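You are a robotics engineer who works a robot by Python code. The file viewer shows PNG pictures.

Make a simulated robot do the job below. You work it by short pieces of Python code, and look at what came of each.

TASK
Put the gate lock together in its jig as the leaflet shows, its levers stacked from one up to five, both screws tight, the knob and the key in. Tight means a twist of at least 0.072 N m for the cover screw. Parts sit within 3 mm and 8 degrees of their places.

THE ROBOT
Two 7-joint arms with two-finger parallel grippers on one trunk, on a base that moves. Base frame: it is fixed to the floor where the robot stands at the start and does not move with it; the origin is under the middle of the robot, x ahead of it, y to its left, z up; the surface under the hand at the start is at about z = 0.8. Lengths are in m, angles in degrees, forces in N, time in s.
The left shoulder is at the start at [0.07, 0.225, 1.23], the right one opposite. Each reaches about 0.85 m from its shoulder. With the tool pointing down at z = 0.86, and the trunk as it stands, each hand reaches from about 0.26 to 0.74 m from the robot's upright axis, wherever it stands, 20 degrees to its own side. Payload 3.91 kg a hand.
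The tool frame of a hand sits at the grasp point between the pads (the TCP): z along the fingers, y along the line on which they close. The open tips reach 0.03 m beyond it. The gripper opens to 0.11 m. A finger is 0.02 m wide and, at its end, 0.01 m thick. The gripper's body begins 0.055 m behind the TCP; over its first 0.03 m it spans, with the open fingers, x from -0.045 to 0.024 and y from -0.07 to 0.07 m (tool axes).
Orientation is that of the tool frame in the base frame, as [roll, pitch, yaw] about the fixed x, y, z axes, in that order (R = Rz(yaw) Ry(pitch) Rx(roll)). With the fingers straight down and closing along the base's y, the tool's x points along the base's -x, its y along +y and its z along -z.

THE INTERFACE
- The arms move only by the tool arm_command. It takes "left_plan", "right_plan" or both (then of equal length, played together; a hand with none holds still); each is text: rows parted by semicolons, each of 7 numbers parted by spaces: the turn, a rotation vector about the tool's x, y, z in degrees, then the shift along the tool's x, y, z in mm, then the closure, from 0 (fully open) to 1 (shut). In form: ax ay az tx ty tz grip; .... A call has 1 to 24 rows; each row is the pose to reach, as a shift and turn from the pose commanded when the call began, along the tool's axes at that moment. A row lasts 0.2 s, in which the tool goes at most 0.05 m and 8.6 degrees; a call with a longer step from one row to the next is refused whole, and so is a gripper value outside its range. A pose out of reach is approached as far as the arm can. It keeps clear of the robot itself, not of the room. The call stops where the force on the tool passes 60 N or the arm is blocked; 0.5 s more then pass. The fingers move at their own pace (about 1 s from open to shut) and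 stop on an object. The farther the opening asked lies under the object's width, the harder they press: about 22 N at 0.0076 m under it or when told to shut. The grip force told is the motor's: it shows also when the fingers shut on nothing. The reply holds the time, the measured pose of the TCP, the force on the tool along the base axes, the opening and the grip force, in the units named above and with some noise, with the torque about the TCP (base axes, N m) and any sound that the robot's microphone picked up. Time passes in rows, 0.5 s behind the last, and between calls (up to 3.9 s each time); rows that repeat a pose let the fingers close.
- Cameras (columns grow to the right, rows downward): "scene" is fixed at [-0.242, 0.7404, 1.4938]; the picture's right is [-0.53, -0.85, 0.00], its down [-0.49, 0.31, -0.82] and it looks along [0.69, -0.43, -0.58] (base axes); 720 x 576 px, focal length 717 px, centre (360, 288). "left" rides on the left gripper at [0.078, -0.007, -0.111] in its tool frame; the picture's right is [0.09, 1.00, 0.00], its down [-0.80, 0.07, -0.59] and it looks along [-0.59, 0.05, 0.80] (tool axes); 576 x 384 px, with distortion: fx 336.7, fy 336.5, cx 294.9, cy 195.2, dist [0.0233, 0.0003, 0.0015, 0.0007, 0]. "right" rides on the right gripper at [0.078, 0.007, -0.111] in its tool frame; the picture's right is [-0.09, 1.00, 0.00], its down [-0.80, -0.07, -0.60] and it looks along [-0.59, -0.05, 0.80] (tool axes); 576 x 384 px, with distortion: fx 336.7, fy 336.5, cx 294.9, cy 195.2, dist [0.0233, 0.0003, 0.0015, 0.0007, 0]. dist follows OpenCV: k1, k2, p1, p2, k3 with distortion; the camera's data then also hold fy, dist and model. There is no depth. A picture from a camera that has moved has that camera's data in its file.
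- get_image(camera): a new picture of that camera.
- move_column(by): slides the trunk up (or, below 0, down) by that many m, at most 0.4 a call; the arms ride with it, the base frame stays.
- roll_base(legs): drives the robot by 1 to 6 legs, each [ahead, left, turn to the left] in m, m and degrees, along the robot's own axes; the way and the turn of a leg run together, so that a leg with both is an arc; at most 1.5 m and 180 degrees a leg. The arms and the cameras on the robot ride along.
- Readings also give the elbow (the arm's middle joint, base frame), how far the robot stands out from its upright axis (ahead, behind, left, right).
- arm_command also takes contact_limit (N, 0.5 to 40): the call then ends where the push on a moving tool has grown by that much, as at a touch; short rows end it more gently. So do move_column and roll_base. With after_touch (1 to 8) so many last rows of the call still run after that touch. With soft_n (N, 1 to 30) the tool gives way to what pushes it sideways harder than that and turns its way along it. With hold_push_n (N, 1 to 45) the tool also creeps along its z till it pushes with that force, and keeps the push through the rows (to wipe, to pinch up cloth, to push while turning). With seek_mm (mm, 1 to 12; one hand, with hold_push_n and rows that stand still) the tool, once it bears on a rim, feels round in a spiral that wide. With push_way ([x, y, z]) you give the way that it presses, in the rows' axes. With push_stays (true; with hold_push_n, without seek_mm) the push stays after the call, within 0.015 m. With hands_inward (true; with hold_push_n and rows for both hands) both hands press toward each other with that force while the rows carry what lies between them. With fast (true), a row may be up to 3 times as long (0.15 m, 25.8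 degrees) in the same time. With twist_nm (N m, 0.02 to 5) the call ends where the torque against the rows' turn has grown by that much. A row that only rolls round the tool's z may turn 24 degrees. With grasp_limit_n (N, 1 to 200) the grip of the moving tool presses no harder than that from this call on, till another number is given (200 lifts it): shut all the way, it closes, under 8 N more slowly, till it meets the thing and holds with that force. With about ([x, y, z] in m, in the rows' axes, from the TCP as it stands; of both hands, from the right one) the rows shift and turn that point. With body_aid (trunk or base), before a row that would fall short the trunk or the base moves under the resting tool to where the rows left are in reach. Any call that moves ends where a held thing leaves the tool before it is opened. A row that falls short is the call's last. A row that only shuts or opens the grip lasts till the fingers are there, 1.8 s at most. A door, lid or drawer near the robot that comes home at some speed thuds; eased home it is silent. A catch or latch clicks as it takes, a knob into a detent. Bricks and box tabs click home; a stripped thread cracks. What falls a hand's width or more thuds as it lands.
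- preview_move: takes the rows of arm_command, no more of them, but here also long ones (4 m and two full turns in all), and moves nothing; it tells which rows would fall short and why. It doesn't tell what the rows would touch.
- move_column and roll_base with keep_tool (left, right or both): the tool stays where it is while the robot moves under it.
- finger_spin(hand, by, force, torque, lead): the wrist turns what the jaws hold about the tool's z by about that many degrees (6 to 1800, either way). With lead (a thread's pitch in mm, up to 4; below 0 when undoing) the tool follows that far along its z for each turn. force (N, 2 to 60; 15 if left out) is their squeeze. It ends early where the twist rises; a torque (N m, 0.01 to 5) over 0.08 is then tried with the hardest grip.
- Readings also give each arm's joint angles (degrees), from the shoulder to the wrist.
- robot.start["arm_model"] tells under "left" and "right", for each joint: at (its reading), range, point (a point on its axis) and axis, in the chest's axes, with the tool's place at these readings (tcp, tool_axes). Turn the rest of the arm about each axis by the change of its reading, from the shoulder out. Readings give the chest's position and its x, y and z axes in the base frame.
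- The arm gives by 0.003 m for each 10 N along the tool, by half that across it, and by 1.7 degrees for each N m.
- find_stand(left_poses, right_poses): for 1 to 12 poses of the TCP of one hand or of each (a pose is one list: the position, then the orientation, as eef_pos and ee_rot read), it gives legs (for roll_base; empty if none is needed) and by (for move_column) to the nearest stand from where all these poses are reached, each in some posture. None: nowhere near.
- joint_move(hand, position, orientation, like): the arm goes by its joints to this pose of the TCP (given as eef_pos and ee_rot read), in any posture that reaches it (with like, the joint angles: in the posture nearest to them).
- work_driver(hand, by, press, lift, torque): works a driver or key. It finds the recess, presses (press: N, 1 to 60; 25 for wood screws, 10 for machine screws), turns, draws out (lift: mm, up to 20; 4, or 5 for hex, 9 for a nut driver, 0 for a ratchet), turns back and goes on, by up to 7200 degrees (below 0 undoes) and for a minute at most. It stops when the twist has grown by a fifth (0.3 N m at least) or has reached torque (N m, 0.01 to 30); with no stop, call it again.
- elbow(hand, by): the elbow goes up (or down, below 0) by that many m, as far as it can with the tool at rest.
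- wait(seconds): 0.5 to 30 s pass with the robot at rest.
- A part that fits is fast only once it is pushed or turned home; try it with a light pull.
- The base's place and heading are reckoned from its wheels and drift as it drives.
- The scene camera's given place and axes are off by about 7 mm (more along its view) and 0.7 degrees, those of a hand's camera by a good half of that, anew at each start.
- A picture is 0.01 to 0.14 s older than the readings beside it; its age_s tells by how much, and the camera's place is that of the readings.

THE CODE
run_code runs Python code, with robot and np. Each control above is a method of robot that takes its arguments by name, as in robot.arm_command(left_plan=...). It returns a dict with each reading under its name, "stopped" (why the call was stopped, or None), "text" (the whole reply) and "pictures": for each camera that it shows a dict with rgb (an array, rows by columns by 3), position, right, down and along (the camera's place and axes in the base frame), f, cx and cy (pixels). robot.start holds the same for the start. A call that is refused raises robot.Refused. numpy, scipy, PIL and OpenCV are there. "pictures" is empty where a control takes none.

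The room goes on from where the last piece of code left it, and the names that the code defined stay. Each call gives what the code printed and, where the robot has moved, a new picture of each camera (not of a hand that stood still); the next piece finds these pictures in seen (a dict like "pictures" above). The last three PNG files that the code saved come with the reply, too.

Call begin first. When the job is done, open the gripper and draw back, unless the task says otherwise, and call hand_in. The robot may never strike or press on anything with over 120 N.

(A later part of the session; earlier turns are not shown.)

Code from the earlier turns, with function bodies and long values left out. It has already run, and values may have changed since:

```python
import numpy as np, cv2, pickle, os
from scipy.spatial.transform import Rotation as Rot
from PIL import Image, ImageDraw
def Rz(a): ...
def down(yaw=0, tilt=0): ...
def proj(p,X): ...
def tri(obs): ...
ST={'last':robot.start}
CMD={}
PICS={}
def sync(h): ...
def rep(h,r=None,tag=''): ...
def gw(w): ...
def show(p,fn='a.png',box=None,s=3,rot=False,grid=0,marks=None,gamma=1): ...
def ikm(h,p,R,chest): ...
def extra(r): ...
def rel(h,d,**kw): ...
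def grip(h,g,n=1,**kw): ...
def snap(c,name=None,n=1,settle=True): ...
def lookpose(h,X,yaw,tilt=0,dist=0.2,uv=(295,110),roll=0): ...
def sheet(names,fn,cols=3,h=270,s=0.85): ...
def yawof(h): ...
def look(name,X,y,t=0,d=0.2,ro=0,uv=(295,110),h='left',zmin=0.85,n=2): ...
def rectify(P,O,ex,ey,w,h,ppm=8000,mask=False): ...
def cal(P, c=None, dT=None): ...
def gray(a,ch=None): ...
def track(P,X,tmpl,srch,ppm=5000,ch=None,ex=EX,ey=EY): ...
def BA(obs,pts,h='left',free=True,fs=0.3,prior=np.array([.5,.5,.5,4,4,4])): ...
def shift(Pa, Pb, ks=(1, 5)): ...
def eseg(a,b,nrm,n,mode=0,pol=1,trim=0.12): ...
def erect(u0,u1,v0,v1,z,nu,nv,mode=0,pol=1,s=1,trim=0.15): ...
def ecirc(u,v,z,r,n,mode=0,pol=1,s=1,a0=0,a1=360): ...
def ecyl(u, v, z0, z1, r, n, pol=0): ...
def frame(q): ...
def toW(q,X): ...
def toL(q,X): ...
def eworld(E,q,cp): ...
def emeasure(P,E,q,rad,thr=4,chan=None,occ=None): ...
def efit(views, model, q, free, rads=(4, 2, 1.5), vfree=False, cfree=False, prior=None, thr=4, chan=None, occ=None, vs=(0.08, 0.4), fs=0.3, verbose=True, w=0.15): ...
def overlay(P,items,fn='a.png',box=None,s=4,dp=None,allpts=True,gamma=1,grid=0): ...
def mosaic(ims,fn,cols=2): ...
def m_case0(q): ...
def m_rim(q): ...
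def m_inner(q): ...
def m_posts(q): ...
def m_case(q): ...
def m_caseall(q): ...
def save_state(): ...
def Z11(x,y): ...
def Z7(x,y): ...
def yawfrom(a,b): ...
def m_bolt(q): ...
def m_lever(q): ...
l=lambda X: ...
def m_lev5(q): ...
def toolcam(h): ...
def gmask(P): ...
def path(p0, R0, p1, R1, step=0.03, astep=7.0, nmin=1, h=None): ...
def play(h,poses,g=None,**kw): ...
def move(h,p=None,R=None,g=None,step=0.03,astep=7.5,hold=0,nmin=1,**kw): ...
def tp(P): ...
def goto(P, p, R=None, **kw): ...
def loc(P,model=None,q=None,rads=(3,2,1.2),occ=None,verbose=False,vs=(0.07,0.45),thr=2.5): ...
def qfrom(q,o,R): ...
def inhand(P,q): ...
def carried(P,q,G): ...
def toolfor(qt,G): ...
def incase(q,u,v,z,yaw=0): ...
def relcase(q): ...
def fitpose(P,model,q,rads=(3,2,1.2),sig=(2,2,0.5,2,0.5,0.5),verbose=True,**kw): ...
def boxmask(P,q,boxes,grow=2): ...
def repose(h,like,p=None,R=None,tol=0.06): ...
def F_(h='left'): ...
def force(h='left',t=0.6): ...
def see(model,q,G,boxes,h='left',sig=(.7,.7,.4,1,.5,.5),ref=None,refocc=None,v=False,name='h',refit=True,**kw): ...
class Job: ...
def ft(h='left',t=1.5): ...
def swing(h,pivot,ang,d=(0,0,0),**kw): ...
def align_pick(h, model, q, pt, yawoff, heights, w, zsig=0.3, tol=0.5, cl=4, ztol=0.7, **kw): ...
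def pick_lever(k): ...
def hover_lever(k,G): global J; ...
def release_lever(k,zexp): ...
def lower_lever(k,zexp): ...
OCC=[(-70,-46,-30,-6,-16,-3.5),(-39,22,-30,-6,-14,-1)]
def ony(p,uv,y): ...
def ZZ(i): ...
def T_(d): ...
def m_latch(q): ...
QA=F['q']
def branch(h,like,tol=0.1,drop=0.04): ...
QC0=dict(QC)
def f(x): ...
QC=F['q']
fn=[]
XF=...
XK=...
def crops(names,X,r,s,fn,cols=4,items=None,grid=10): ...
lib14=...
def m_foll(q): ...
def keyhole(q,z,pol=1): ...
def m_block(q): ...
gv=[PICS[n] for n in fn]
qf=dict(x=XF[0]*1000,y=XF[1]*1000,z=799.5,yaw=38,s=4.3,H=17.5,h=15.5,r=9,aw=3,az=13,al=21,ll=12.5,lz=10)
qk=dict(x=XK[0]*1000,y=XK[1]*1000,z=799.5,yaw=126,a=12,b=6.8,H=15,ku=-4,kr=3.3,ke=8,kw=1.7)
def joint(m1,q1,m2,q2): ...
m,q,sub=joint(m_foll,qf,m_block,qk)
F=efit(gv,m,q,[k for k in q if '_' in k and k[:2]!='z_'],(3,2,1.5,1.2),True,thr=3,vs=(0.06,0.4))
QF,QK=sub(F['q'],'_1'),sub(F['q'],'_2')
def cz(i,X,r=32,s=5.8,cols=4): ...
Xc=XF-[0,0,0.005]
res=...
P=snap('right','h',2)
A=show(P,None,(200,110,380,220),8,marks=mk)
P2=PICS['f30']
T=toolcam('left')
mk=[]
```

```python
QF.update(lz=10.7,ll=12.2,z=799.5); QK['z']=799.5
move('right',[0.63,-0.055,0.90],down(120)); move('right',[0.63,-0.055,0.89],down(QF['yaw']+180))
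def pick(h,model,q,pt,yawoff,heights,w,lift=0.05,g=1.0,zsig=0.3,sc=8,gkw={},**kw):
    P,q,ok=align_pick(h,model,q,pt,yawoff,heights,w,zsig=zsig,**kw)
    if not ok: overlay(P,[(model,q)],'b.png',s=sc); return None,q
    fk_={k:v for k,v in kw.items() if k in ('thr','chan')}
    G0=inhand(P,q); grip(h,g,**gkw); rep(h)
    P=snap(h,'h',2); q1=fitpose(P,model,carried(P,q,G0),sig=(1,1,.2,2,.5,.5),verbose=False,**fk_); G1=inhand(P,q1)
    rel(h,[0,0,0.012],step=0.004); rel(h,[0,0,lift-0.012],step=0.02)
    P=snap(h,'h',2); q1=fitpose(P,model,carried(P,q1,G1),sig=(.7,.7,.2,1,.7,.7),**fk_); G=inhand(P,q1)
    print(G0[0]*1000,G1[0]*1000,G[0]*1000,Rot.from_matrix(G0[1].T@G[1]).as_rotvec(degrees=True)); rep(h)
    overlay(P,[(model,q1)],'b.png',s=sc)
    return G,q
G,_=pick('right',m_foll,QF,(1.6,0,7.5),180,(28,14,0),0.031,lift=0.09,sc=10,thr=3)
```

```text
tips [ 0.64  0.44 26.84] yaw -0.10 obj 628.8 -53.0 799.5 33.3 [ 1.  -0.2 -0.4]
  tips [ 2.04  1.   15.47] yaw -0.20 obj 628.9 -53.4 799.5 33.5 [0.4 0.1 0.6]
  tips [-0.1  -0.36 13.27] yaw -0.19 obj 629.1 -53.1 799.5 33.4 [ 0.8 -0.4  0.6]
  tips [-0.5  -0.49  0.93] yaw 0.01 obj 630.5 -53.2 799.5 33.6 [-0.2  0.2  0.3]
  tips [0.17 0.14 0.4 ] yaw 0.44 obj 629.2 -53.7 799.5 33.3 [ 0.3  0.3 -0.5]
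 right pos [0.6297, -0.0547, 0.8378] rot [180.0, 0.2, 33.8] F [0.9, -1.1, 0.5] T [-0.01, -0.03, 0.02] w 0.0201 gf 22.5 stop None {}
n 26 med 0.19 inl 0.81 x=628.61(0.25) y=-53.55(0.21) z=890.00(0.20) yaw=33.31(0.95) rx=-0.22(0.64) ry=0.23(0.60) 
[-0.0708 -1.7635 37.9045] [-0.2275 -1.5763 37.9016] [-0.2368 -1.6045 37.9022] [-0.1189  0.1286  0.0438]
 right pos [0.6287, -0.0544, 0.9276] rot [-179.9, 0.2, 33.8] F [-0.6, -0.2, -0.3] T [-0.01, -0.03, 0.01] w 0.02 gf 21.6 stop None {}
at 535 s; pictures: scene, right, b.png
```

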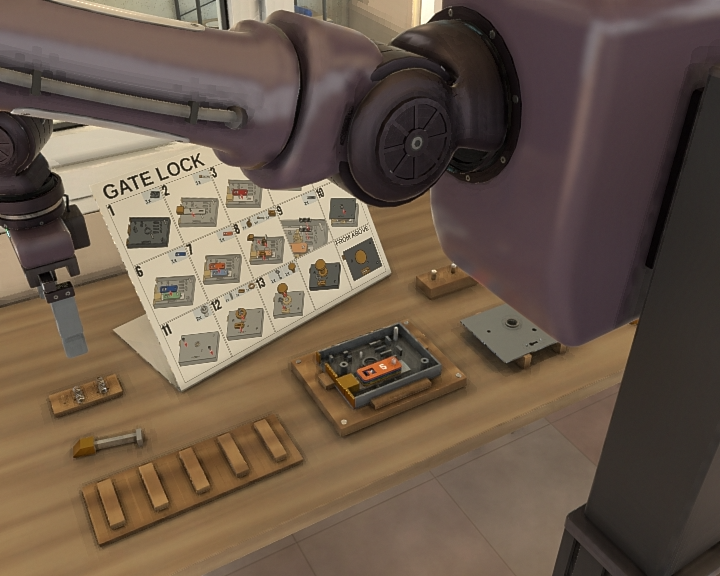

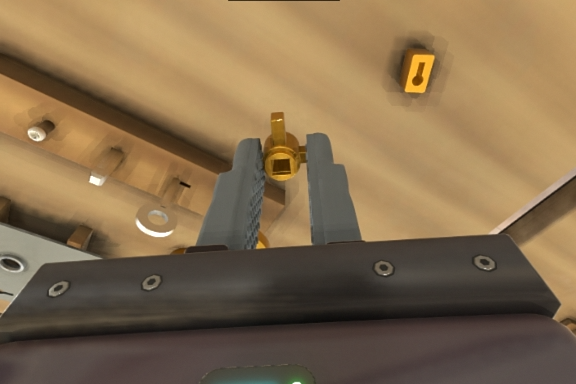

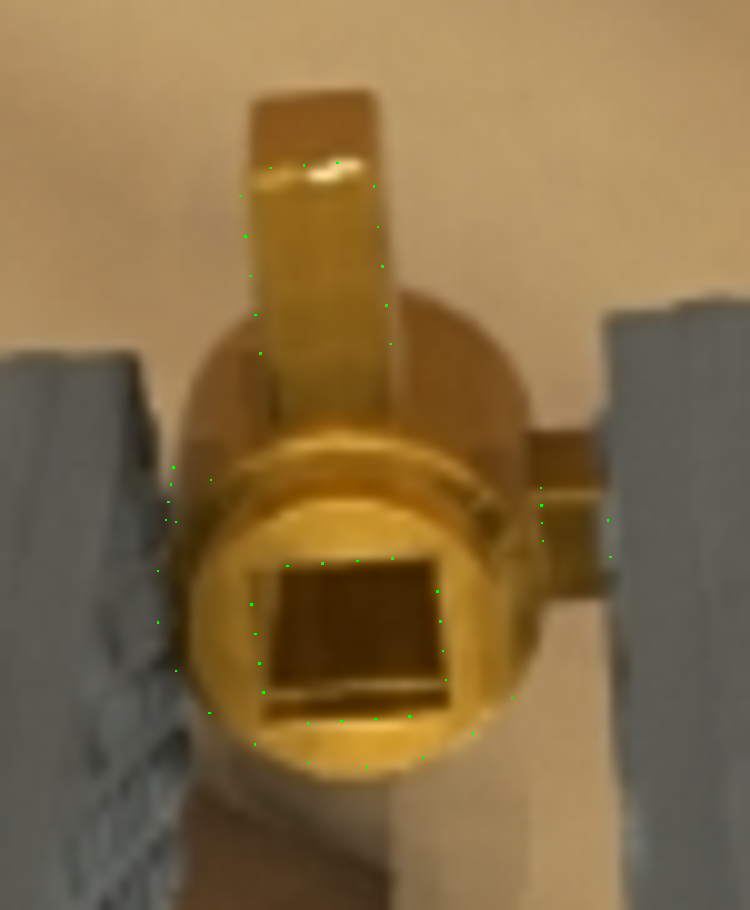

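```python
def servo(s,u,v,z,yaw=0,tol=0.3,atol=0.3,ztol=1.0,n=7,**kw):
    for i in range(n+1):
        e=s.rc[:4]-[u,v,z,yaw]; e[3]=(e[3]+180)%360-180
        if max(abs(e[0]),abs(e[1]))<tol and abs(e[2])<ztol and abs(e[3])<atol: return True
        if i==n: return False
        k=np.where(np.abs(e[:3])<tol*0.7,0,np.where(np.abs(e[:3])<1.0,0.65,1.0)); t=s.rc[:3]-e[:3]*k
        r=s.go(*t,yaw,rot=(abs(e[3])>atol*0.7 or (i==0 and np.abs(s.rc[4:]).max()>0.4)),step=0.005,hold=1,**kw); s.see()
        if r['stopped']: return False
Job.servo=servo
FBOX=[(-9,12.3,-9,9,0,18.5),(-3,3,0,21,5,13.2)]
J=Job(m_foll,QF,G,FBOX,h='right',refocc=OCC,sig=(.3,.3,.1,.7,.3,.3),thr=3)
move('right',[0.47,0.02,0.95],down(180))
p,R=toolfor(incase(QF,-6,10,3,0.5),G); move('right',p+[0,0,0.03],R); move('right',p,R,step=0.01); J.see(v=True)
J.servo(-6,10,-9.5,0.5,tol=0.25,atol=0.7); J.show(box=(170,40,420,250),sc=5.5)
```

```text
loc n 217 med 0.10 inl 1.00 [-0.01 -0.01 -0.01 -0.19 -0.14 -0.24]
n 27 med 0.15 inl 0.85 x=415.55(0.15) y=320.37(0.13) z=838.52(0.10) yaw=-1.88(0.49) rx=-0.20(0.29) ry=0.14(0.29) 
  at [-5.81 12.82  3.84  0.36 -0.2   0.14] F [ 0.6 -0.6 -0.2] slip [0. 0. 0.] n 217 1.00
  at [-6.76  9.99 -8.64  0.37 -0.17  0.15] F [ 0.   0.1 -0.5] slip [-0.  0. -0.] n 204 1.00
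  at [-5.94 10.97 -9.22  0.41 -0.2   0.14] F [-0.2  0.   0. ] slip [-0.  0. -0.] n 197 0.99
  at [-5.53  9.91 -9.22  0.38 -0.22  0.17] F [-0.1  0.4 -0.3] slip [-0.  0. -0.] n 201 1.00
  at [-6.52  9.91 -9.3   0.38 -0.19  0.13] F [-0.3  0.3 -0.2] slip [-0.  0. -0.] n 202 1.00
  at [-6.48 10.02 -9.3   0.36 -0.19  0.13] F [ 0.5 -0.6 -0.3] slip [-0.  0. -0.] n 202 1.00
  at [-5.57  9.92 -9.32  0.42 -0.17  0.07] F [-0.9  0.1 -0.7] slip [-0.  0. -0.] n 200 1.00
  at [-5.65  9.8  -9.34  0.43 -0.17  0.06] F [ 0.6 -0.5 -0.6] slip [-0.  0. -0.] n 201 1.00
at 549 s; pictures: scene, right, a.png
```

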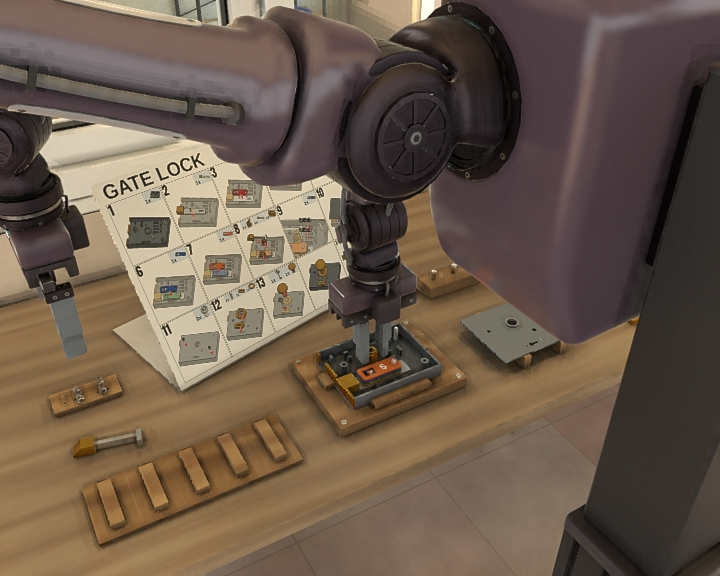

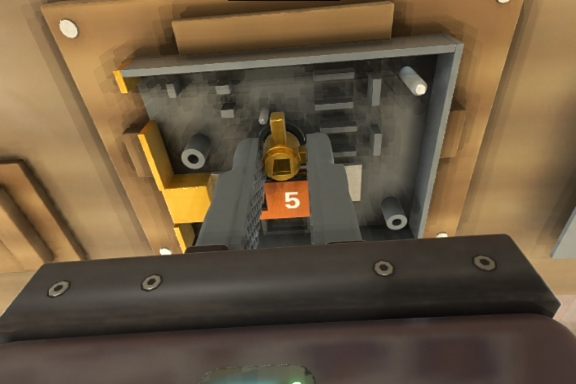

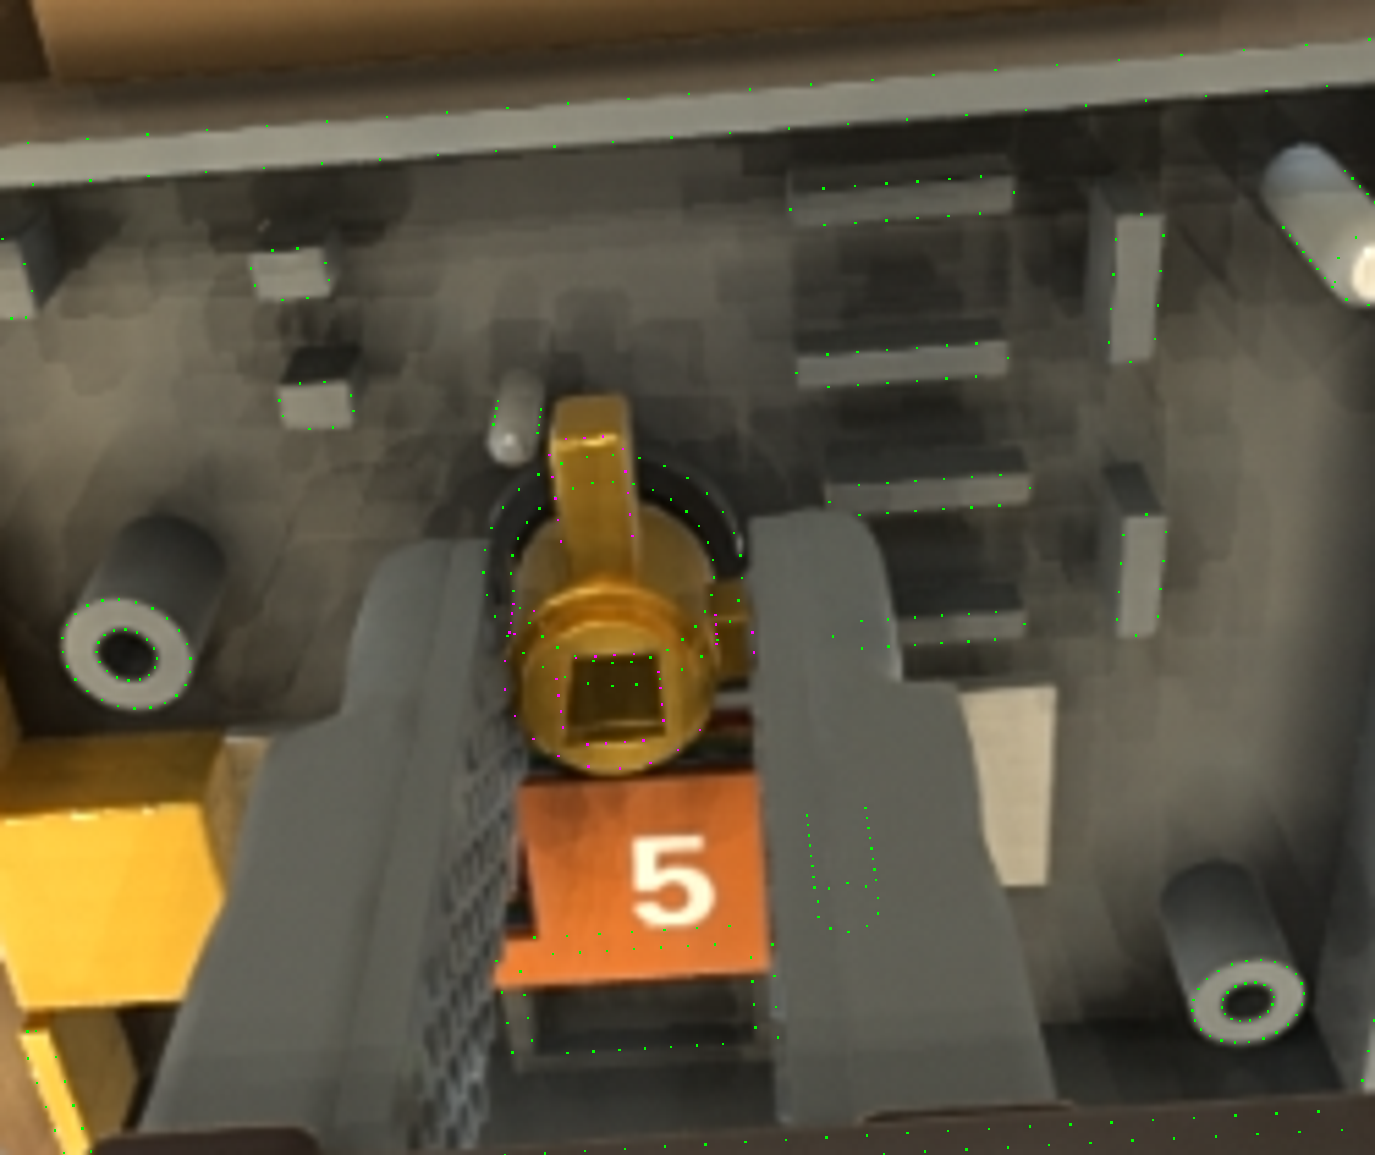

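```python
U=frame(QC)[1][:,0]; V=frame(QC)[1][:,1]
def via(h,ds,**kw):
    sync(h); p,R=CMD[h]; r=play(h,[(p+np.array(d),R) for d in ds],**kw); sync(h); return r
cum=0
for tgt in (-0.3,-0.2,-0.2,0.25,0.25):
    cum+=tgt; d=U*tgt/1000
    via('right',[d-U*0.0012,d-U*0.0012,d-U*0.0012,d-U*0.0006,d,d]); print(round(cum,2),end=''); J.see()
```

```text
-0.3  at [-6.29  9.99 -9.24  0.37 -0.2   0.14] F [ 0.3  0.3 -0.5] slip [-0.  0. -0.] n 201 0.99
-0.5  at [-6.05 10.32 -9.65  0.37 -0.2   0.14] F [ 0.3  0.4 -0.8] slip [-0.  0. -0.] n 197 1.00
-0.7  at [-6.6  10.07 -9.64  0.37 -0.2   0.12] F [ 0.5 -0.5  1. ] slip [-0.  0. -0.] n 200 0.99
-0.45  at [-6.74 10.25 -9.59  0.39 -0.2   0.13] F [-0.1  0.5  0.2] slip [-0.  0. -0.] n 200 0.99
-0.2  at [-6.49 10.06 -9.55  0.37 -0.21  0.13] F [-0.3  0.   0.1] slip [-0.  0. -0.] n 200 0.99
at 558 s; pictures: scene
```

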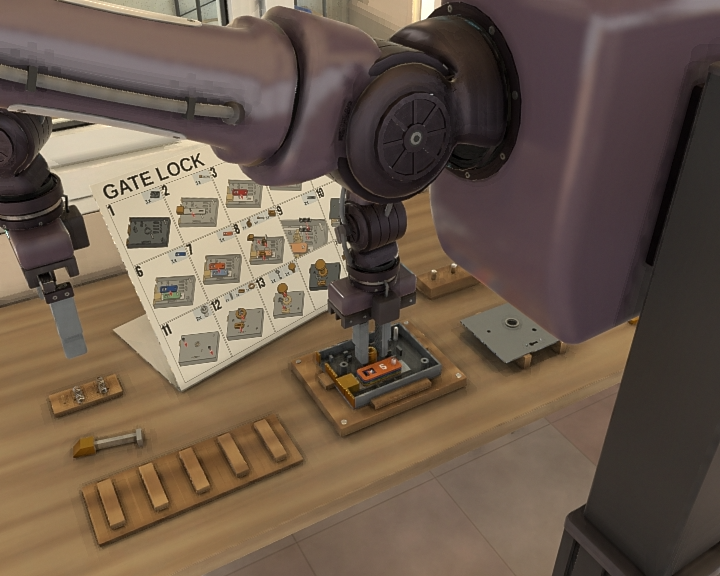

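```python
r=J.go(-6,10,-16.8,rot=False,step=0.0008,contact_limit=3,hold=1); J.see(); print(ft('right'))
```

```text
stop: stopped in row 11 (right hand): the force on the tool changed by as much as was asked; the commanded pose now lies on the row's line, as far along as the tool got [-0.8, 0.0, 0.8]
  at [ -5.74  10.15 -16.38   0.38  -0.23   0.11] F [0.3 0.  0.9] slip [-0.  0. -0.] n 166 1.00
(array([-0.8,  0.8,  1.1]), array([-0.01,  0.03,  0.03]))
at 563 s; pictures: scene, right
```

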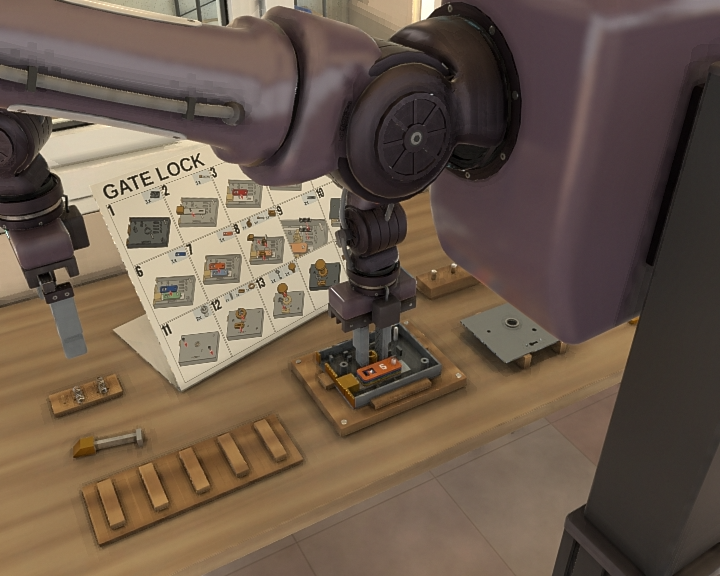

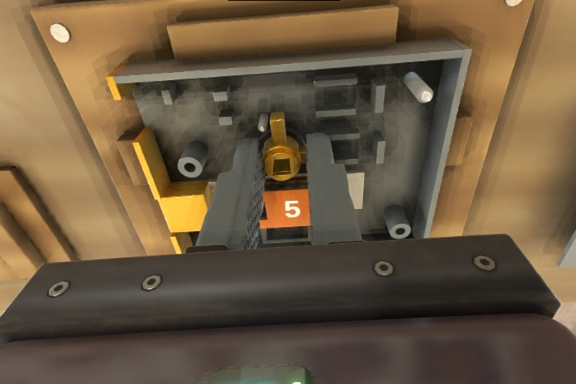

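```python
grip('right',gw(0.027)); rel('right',[0,0,0.008],step=0.003); rel('right',[0,0,0.02],step=0.008)
OCC=[(-70,-46,-30,-6,-16,-3.5),(-39,22,-30,-6,-14,-1),(-15,6.5,1,19,-16,2),(-9,-3,10,31,-11,-3)]
def check(h,model,q,box=(170,20,420,240),sig=(.7,.7,.3,3,.5,.5),**kw):
    P=snap(h,'h',2); loc(P,occ=lambda P_,q_:boxmask(P,QC,OCC),verbose=True); q=fitpose(P,model,q,sig=sig,**kw); print(relcase(q))
    overlay(P,[(m_case,QC),(model,q)],'a.png',box,5.5); return q
qf_in=check('right',m_foll,incase(QF,-6,10,-16.5),thr=3)
rel('right',[0,0,0.05]); move('right',[0.48,0.0,0.97],down(180))
sync('left'); move('left',[0.46,0.66,0.95],down(-90)); print(ST['last']['left_joint angles'])
branch('left',[70,75,-90,105,-70,0,25])
```

```text
loc n 243 med 0.10 inl 1.00 [-0.04 -0.01 -0.03  0.08 -0.49 -0.22]
n 41 med 0.22 inl 0.8 x=412.84(0.23) y=320.42(0.16) z=818.17(0.29) yaw=-1.45(0.71) rx=-0.09(0.48) ry=0.00(0.46) 
[ -5.75  10.11 -16.51   0.79  -0.09   0.  ]
[-39.9, 111.6, 9.5, 114.1, -54.2, 2.8, 34.6]
[-39.9 111.6   9.5 114.1 -54.2   2.8  34.6] [ 75.  83. -93. 111. -74.  -8.  27.] 0.0 swing [-0.0358  0.     -0.0083] [-0.      0.0624  0.0146]
posture [65.8, 83.6, -82.3, 110.9, -75.8, -8.1, 26.4] [0.2092, 0.7827, 1.2876] []
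at 575 s; pictures: scene, right, left, a.png
```

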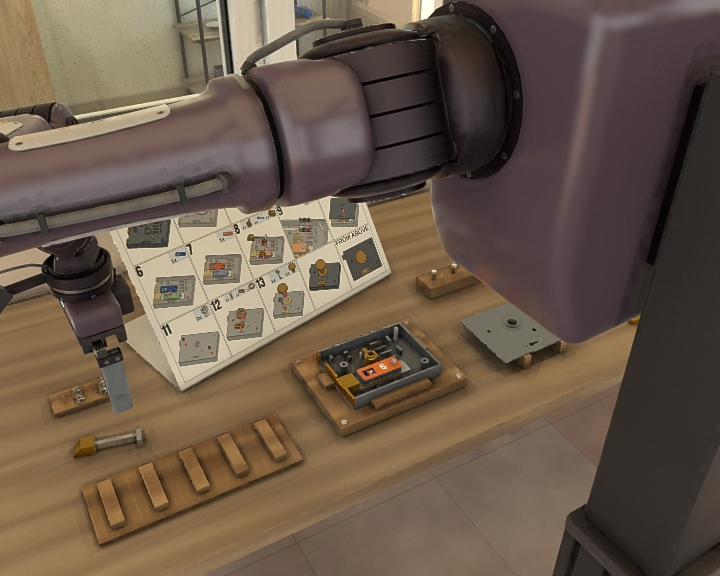

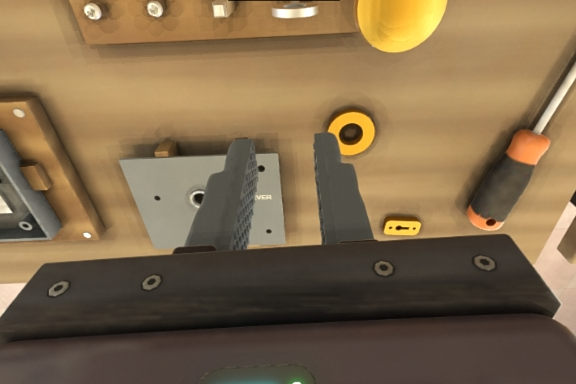

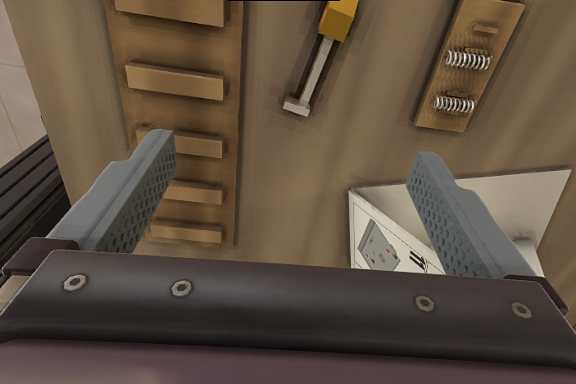

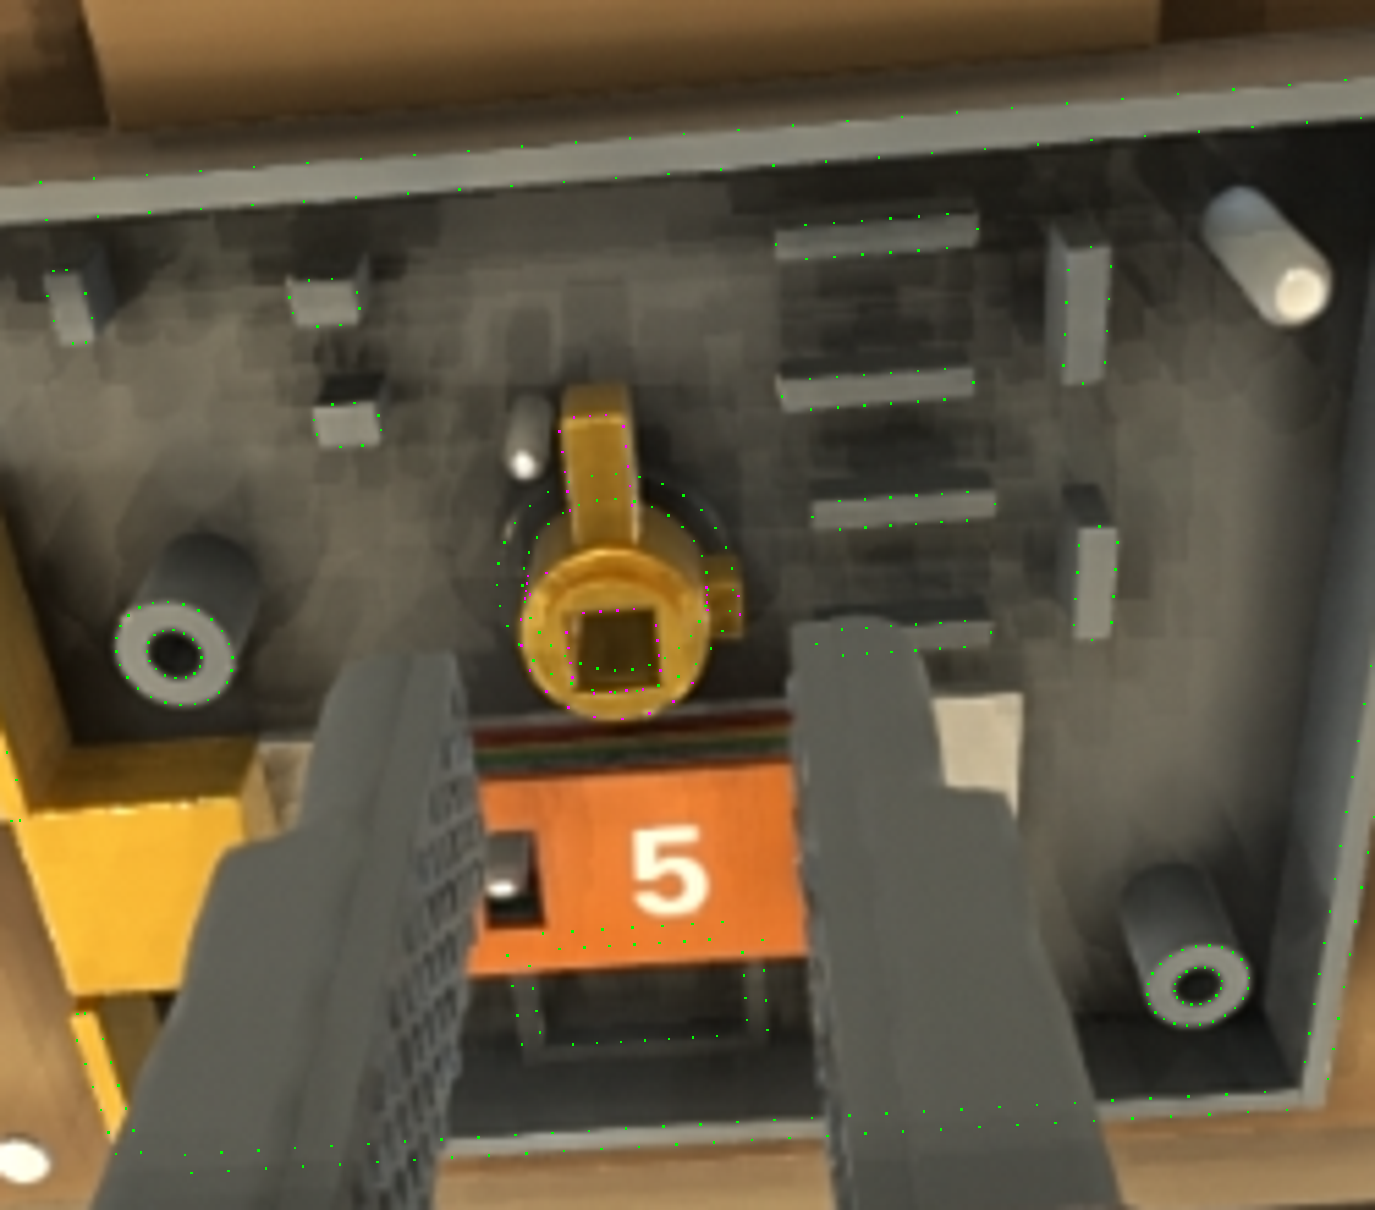

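```python
QA.update(x=QA['x']+1.5,y=QA['y']+1.0,z=799.9,t0=52.2,t1=58.4,hw=9.03)
move('left',toW(QA,[12.8,0,90]),down(QA['yaw']-90),g=gw(0.02))
G,qa=pick('left',m_latch,QA,(12.8,0,4.8),-90,(28,13,0),0.02,lift=0.07,sc=7,thr=3)
```

```text
tips [ 2.07  1.98 27.49] yaw -0.13 obj 476.2 693.7 800.0 -14.8 [-0.6  0.3 -0.2]
  tips [-0.32 -0.1  13.44] yaw 0.17 obj 476.9 693.9 800.0 -14.6 [ 0.5 -0.2 -0.3]
  tips [ 0.05 -0.83  0.36] yaw 0.20 obj 476.2 693.7 800.0 -14.7 [ 0.5 -1.1  0.2]
  tips [-1.5   0.11  0.95] yaw -0.22 obj 476.3 693.5 800.0 -14.7 [-0.5  0.2  0.5]
  tips [ 0.32  0.12 -0.77] yaw -0.15 obj 476.7 693.5 800.0 -14.7 [-0.1  0.5  0. ]
 left pos [0.4757, 0.6799, 0.8341] rot [179.8, -0.1, 75.1] F [-0.8, 0.1, 0.7] T [0.04, 0.0, 0.01] w 0.0054 gf 21.7 stop None {}
n 23 med 0.2 inl 0.83 x=477.38(0.15) y=694.20(0.30) z=870.42(0.20) yaw=-14.81(0.24) rx=0.20(0.63) ry=-0.12(0.68) 
[13.0317 -0.264  34.0622] [13.0933 -0.0843 34.0341] [13.0937 -0.0432 34.0439] [ 0.1731  0.0261 -0.0713]
 left pos [0.4747, 0.6812, 0.9039] rot [179.8, -0.1, 75.1] F [-0.4, 0.3, -1.8] T [0.0, 0.02, 0.03] w 0.0053 gf 21.8 stop None {}
at 587 s; pictures: scene, left, b.png
```

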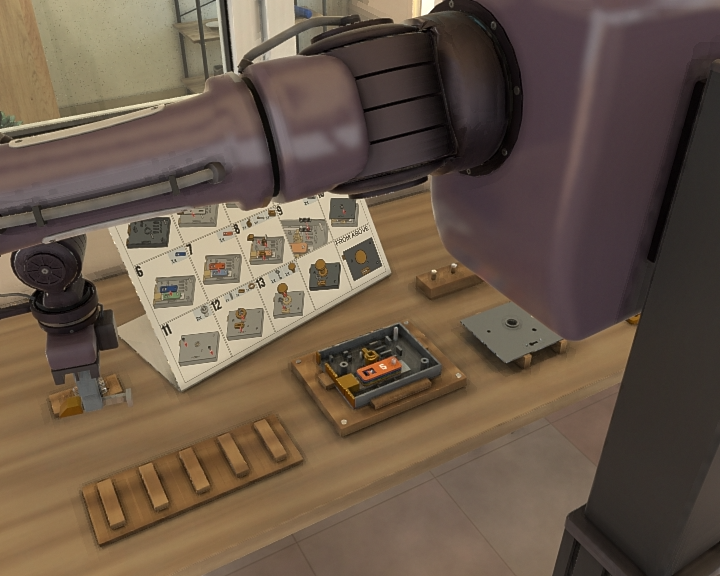

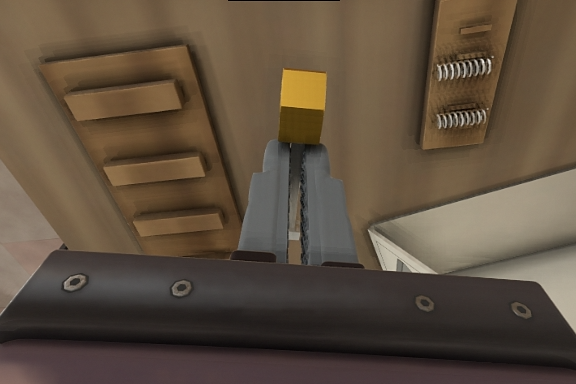

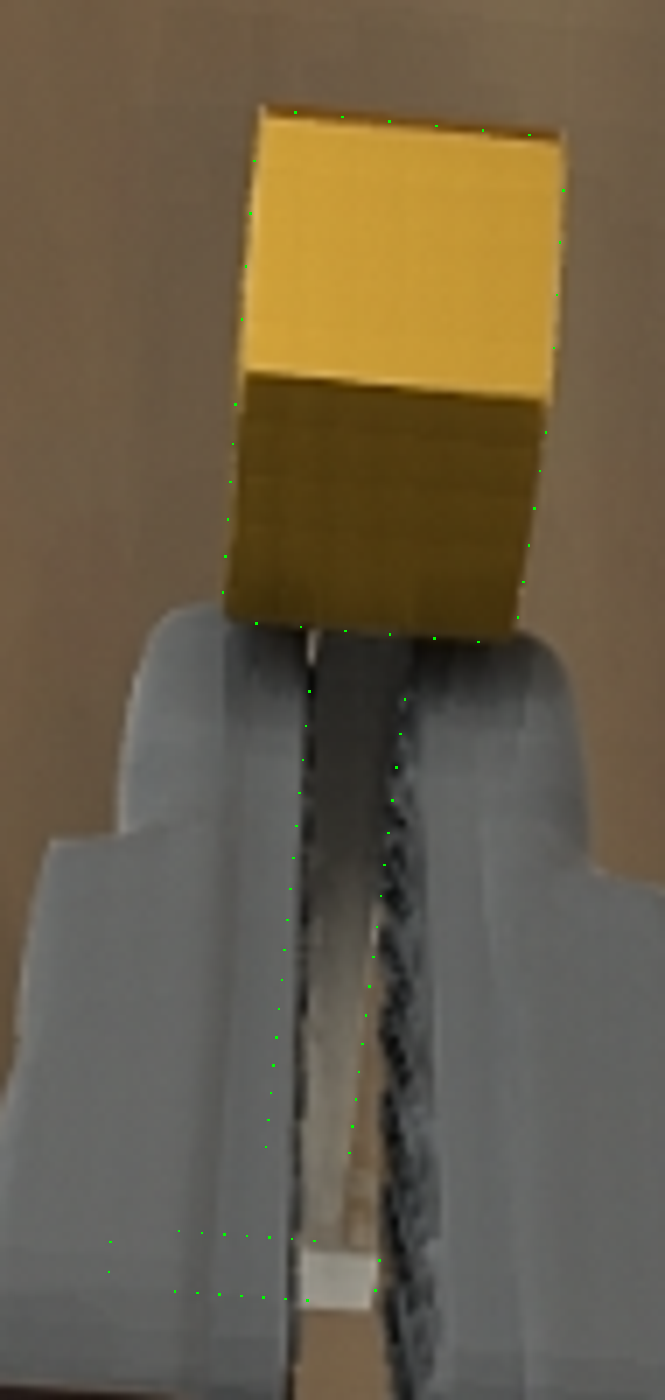

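```python
ABOX=[(-27.3,0,-9,9,0,13),(0,52,-3,3,0,8.6),(52,58.6,-14.2,6.2,0,12)]
J=Job(m_latch,QA,G,ABOX,h='left',refocc=OCC,sig=(.3,.3,.1,.4,.3,.3),thr=3)
move('left',[0.44,0.55,0.93],down(-95))
p,R=toolfor(incase(QA,-54.1,36,6),G); move('left',p+[0,0,0.03],R); move('left',p,R,step=0.01); J.see(v=True)
J.servo(-54.1,36,3,0,tol=0.3,atol=0.35); J.show(box=(130,0,440,260),sc=4.8); print(ST['last']['left_joint angles'])
```

```text
OFF by 0.0057 0.33 [72.7, 71.8, -93.1, 121.9, -76.0, -14.7, 43.6]
loc n 74 med 0.22 inl 0.74 [-0.01  0.06 -0.   -0.69 -0.12  0.41]
n 24 med 0.16 inl 1.0 x=440.00(0.09) y=366.83(0.19) z=840.23(0.10) yaw=-2.41(0.21) rx=-0.02(0.29) ry=-0.07(0.29) 
  at [-53.19  35.44   5.55  -0.17  -0.02  -0.07] F [-0.7 -0.8 -1.2] slip [-0.  0. -0.] n 74 0.74
  at [-53.18  37.67   2.53  -0.09   0.06  -0.11] F [-0.5  0.2 -0.6] slip [ 0.  0. -0.] n 117 0.97
  at [-53.78  36.26   2.58  -0.08   0.04  -0.09] F [ 0.8  0.6 -0.8] slip [ 0.  0. -0.] n 121 0.96
  at [-53.68  36.25   2.59  -0.09   0.04  -0.1 ] F [-0.5  0.7 -0.5] slip [ 0.  0. -0.] n 122 0.93
  at [-53.7   36.25   2.59  -0.09   0.05  -0.1 ] F [ 0.6  0.5 -0.1] slip [ 0.  0. -0.] n 122 0.96
  at [-53.7   36.25   2.6   -0.09   0.05  -0.1 ] F [-0.9  1.2 -1.3] slip [ 0.  0. -0.] n 122 0.95
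  at [-54.97  36.02   3.45  -0.08   0.08  -0.08] F [ 0.1 -0.6 -1.4] slip [ 0.  0. -0.] n 120 0.94
  at [-54.52  33.21   4.16  -0.15  -0.05  -0.05] F [ 0.8  0.1 -1.7] slip [ 0.  0. -0.] n 73 0.75
[77.0, 30.8, -109.3, 110.4, -69.2, -19.4, 75.6]
at 599 s; pictures: scene, left, a.png
```

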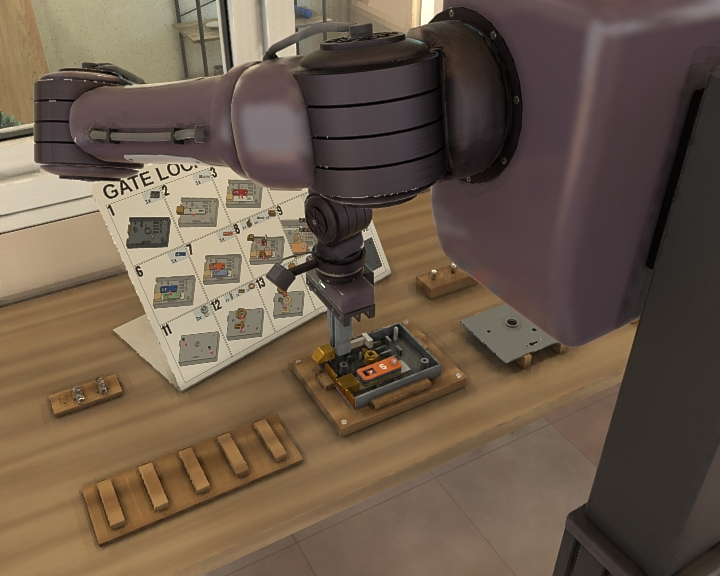

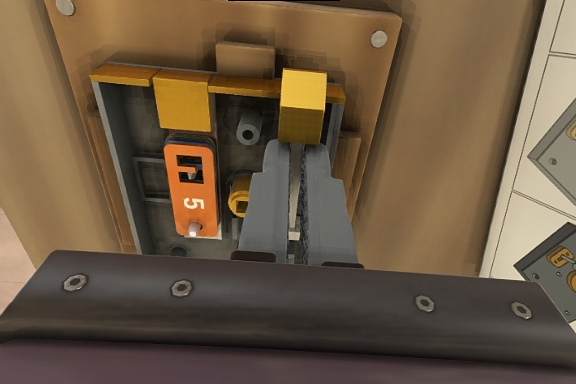

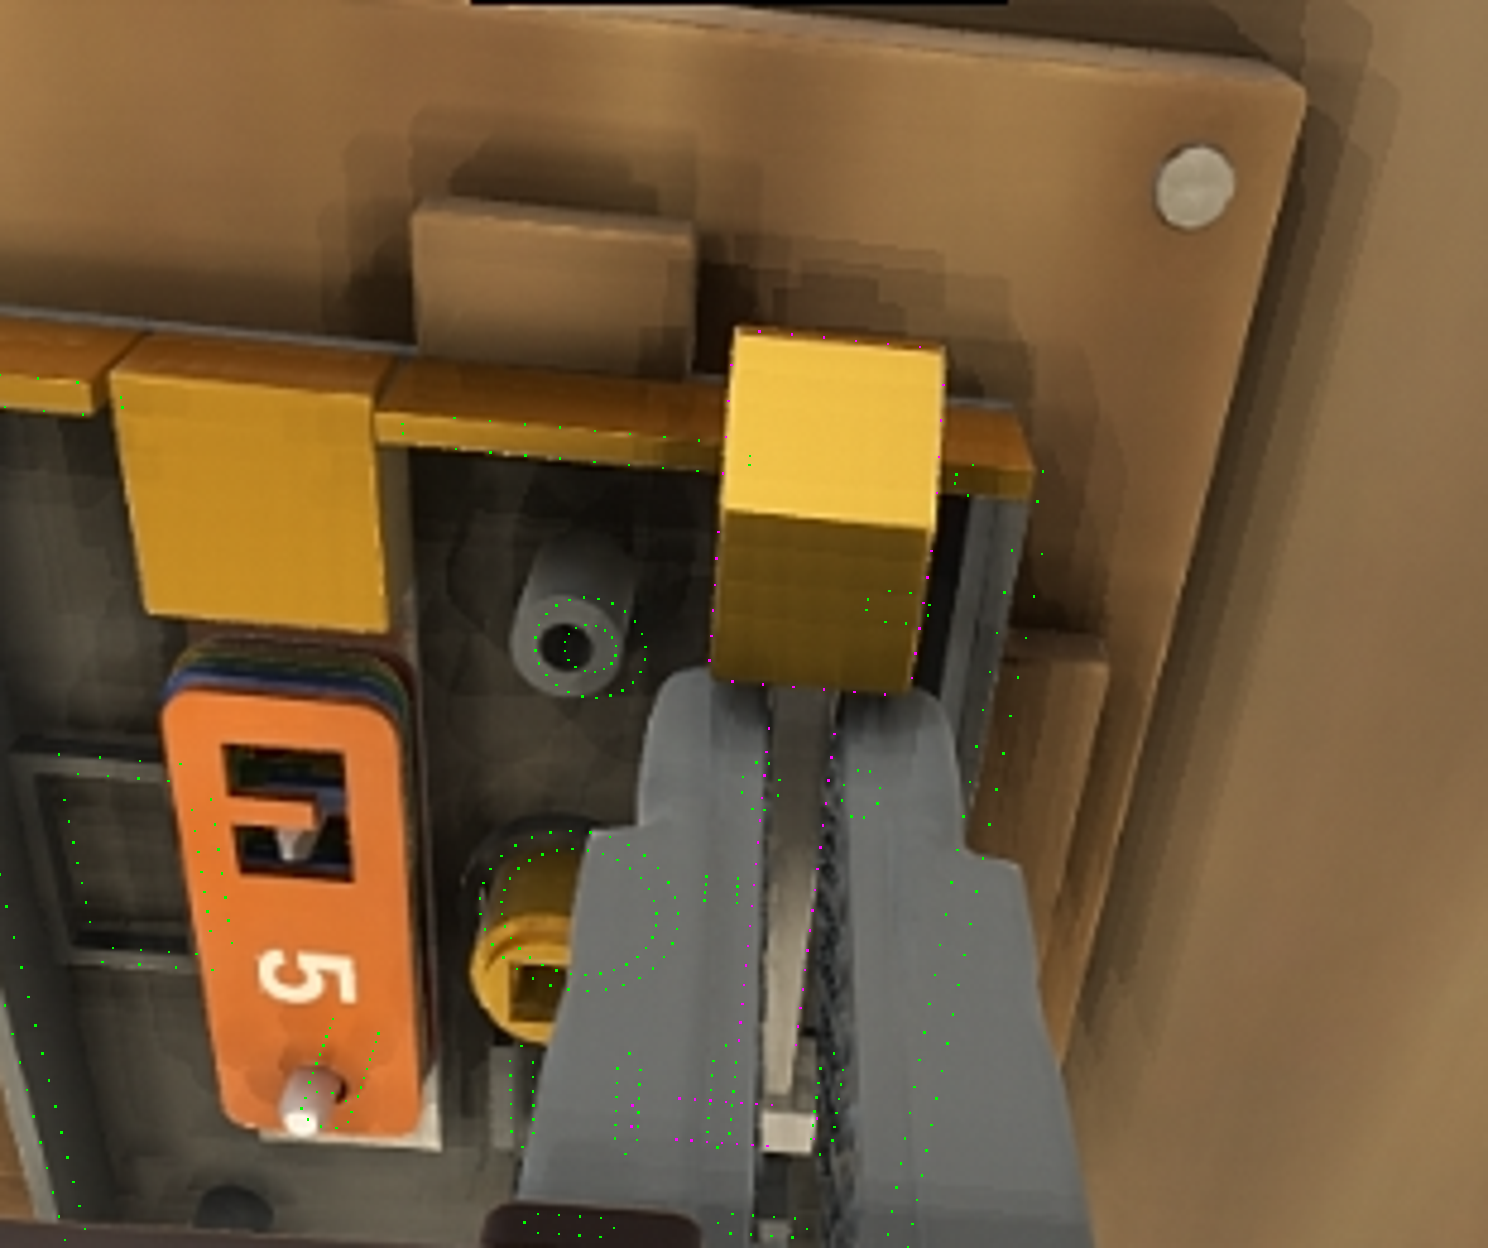

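```python
lib15=r'''
def loc(P,model=None,q=None,rads=(3,2,1.2),occ=None,verbose=False,vs=(0.07,0.5),thr=2.5,wide=2.0):
    model=model or m_case; q=q or QC; E=model(q); oc=None if occ is None else occ(P,q); best=None
    P.pop('dp',None); R=tp(P)[1]; gs=np.arange(-wide,wide+.01,0.67)
    for a in gs:
        for b in gs:
            dp=np.r_[0,0,0,R[:,0]*a+R[:,1]*b]; i,m,n=emeasure(cal(P,None,dp),E,q,1.0,thr,None,oc)
            sc=len(i)-0.5*(a*a+b*b)
            if best is None or sc>best[0]: best=(sc,dp)
    P['dp']=best[1]
    F=efit([P],model,q,[],(1.8,1.2),True,thr=thr,occ=None if oc is None else (lambda P_,q_:oc),verbose=False,vs=vs); P['dp']=F['dps'][0]
    if verbose: print('loc n',len(F['res']),'med %.2f inl %.2f'%(np.median(F['res']),np.mean(F['res']<0.5)),P['dp'].round(2))
    return F
def use(h):
    global QC
    QC=QCH[h]
def recenter(h,dps):
    d=np.mean(dps,0); q=dict(QCH[h]); q['x']-=d[3]; q['y']-=d[4]; q['z']-=d[5]; QCH[h]=q; use(h); print('case for',h,[round(q[k],2) for k in ('x','y','z','yaw')])
'''
open('lib15.py','w').write(lib15); exec(lib15)
QCH={'right':dict(QC),'left':dict(QC,x=QC0['x'],y=QC0['y']+1,z=QC0['z'])}; use('left')
dps=[]
for d in ([0,0,0.003],[0,0,0.002],[0,0,-0.002],[0,0,-0.002]):
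    rel('left',d); J.see(v=True); dps.append(J.P['dp'])
recenter('left',dps); J.see(v=True); J.show(box=(130,0,440,260),sc=4.8)
```

```text
loc n 124 med 0.11 inl 0.93 [ 0.01 -0.01  0.06 -0.07 -0.83 -0.38]
n 24 med 0.15 inl 1.0 x=438.13(0.09) y=367.29(0.19) z=841.38(0.10) yaw=-2.38(0.22) rx=-0.02(0.29) ry=-0.13(0.29) 
  at [-53.61  35.13   6.13  -0.14  -0.02  -0.13] F [-0.7 -0.4 -1.5] slip [ 0.  0. -0.] n 124 0.93
loc n 122 med 0.13 inl 0.97 [-0.02  0.02  0.05 -0.52 -1.07  0.1 ]
n 24 med 0.18 inl 1.0 x=438.11(0.10) y=367.88(0.20) z=843.70(0.10) yaw=-2.37(0.23) rx=-0.03(0.29) ry=-0.11(0.30) 
  at [-54.2   35.08   8.45  -0.13  -0.03  -0.11] F [ 0.   0.  -1.2] slip [ 0.  0. -0.] n 122 0.97
loc n 117 med 0.14 inl 0.94 [ 0.03  0.03  0.02 -0.53  0.19  0.23]
n 22 med 0.18 inl 1.0 x=438.04(0.09) y=368.00(0.30) z=841.41(0.10) yaw=-2.37(0.22) rx=-0.05(0.29) ry=-0.10(0.30) 
  at [-54.32  35.01   6.16  -0.13  -0.05  -0.1 ] F [-0.1 -0.6 -1.2] slip [ 0.  0. -0.] n 117 0.94
loc n 117 med 0.13 inl 0.91 [-0.02  0.01  0.05 -0.31 -1.11 -0.16]
n 22 med 0.17 inl 1.0 x=438.10(0.09) y=368.34(0.30) z=839.55(0.10) yaw=-2.34(0.21) rx=-0.01(0.29) ry=-0.12(0.30) 
  at [-54.67  35.05   4.3   -0.1   -0.01  -0.12] F [-0.2 -0.8 -0.8] slip [ 0.  0. -0.] n 117 0.91
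case for left [np.float64(401.3), np.float64(315.79), np.float64(835.3), -2.24]
loc n 122 med 0.13 inl 0.95 [ 0.01 -0.01  0.04  0.02 -0.53 -0.17]
n 24 med 0.16 inl 1.0 x=438.44(0.09) y=368.96(0.19) z=839.57(0.10) yaw=-2.36(0.22) rx=-0.00(0.29) ry=-0.09(0.29) 
  at [-54.58  35.04   4.27  -0.12  -0.    -0.09] F [-0.9  0.6 -0.6] slip [-0.  0. -0.] n 122 0.95
at 604 s; pictures: scene, a.png
```

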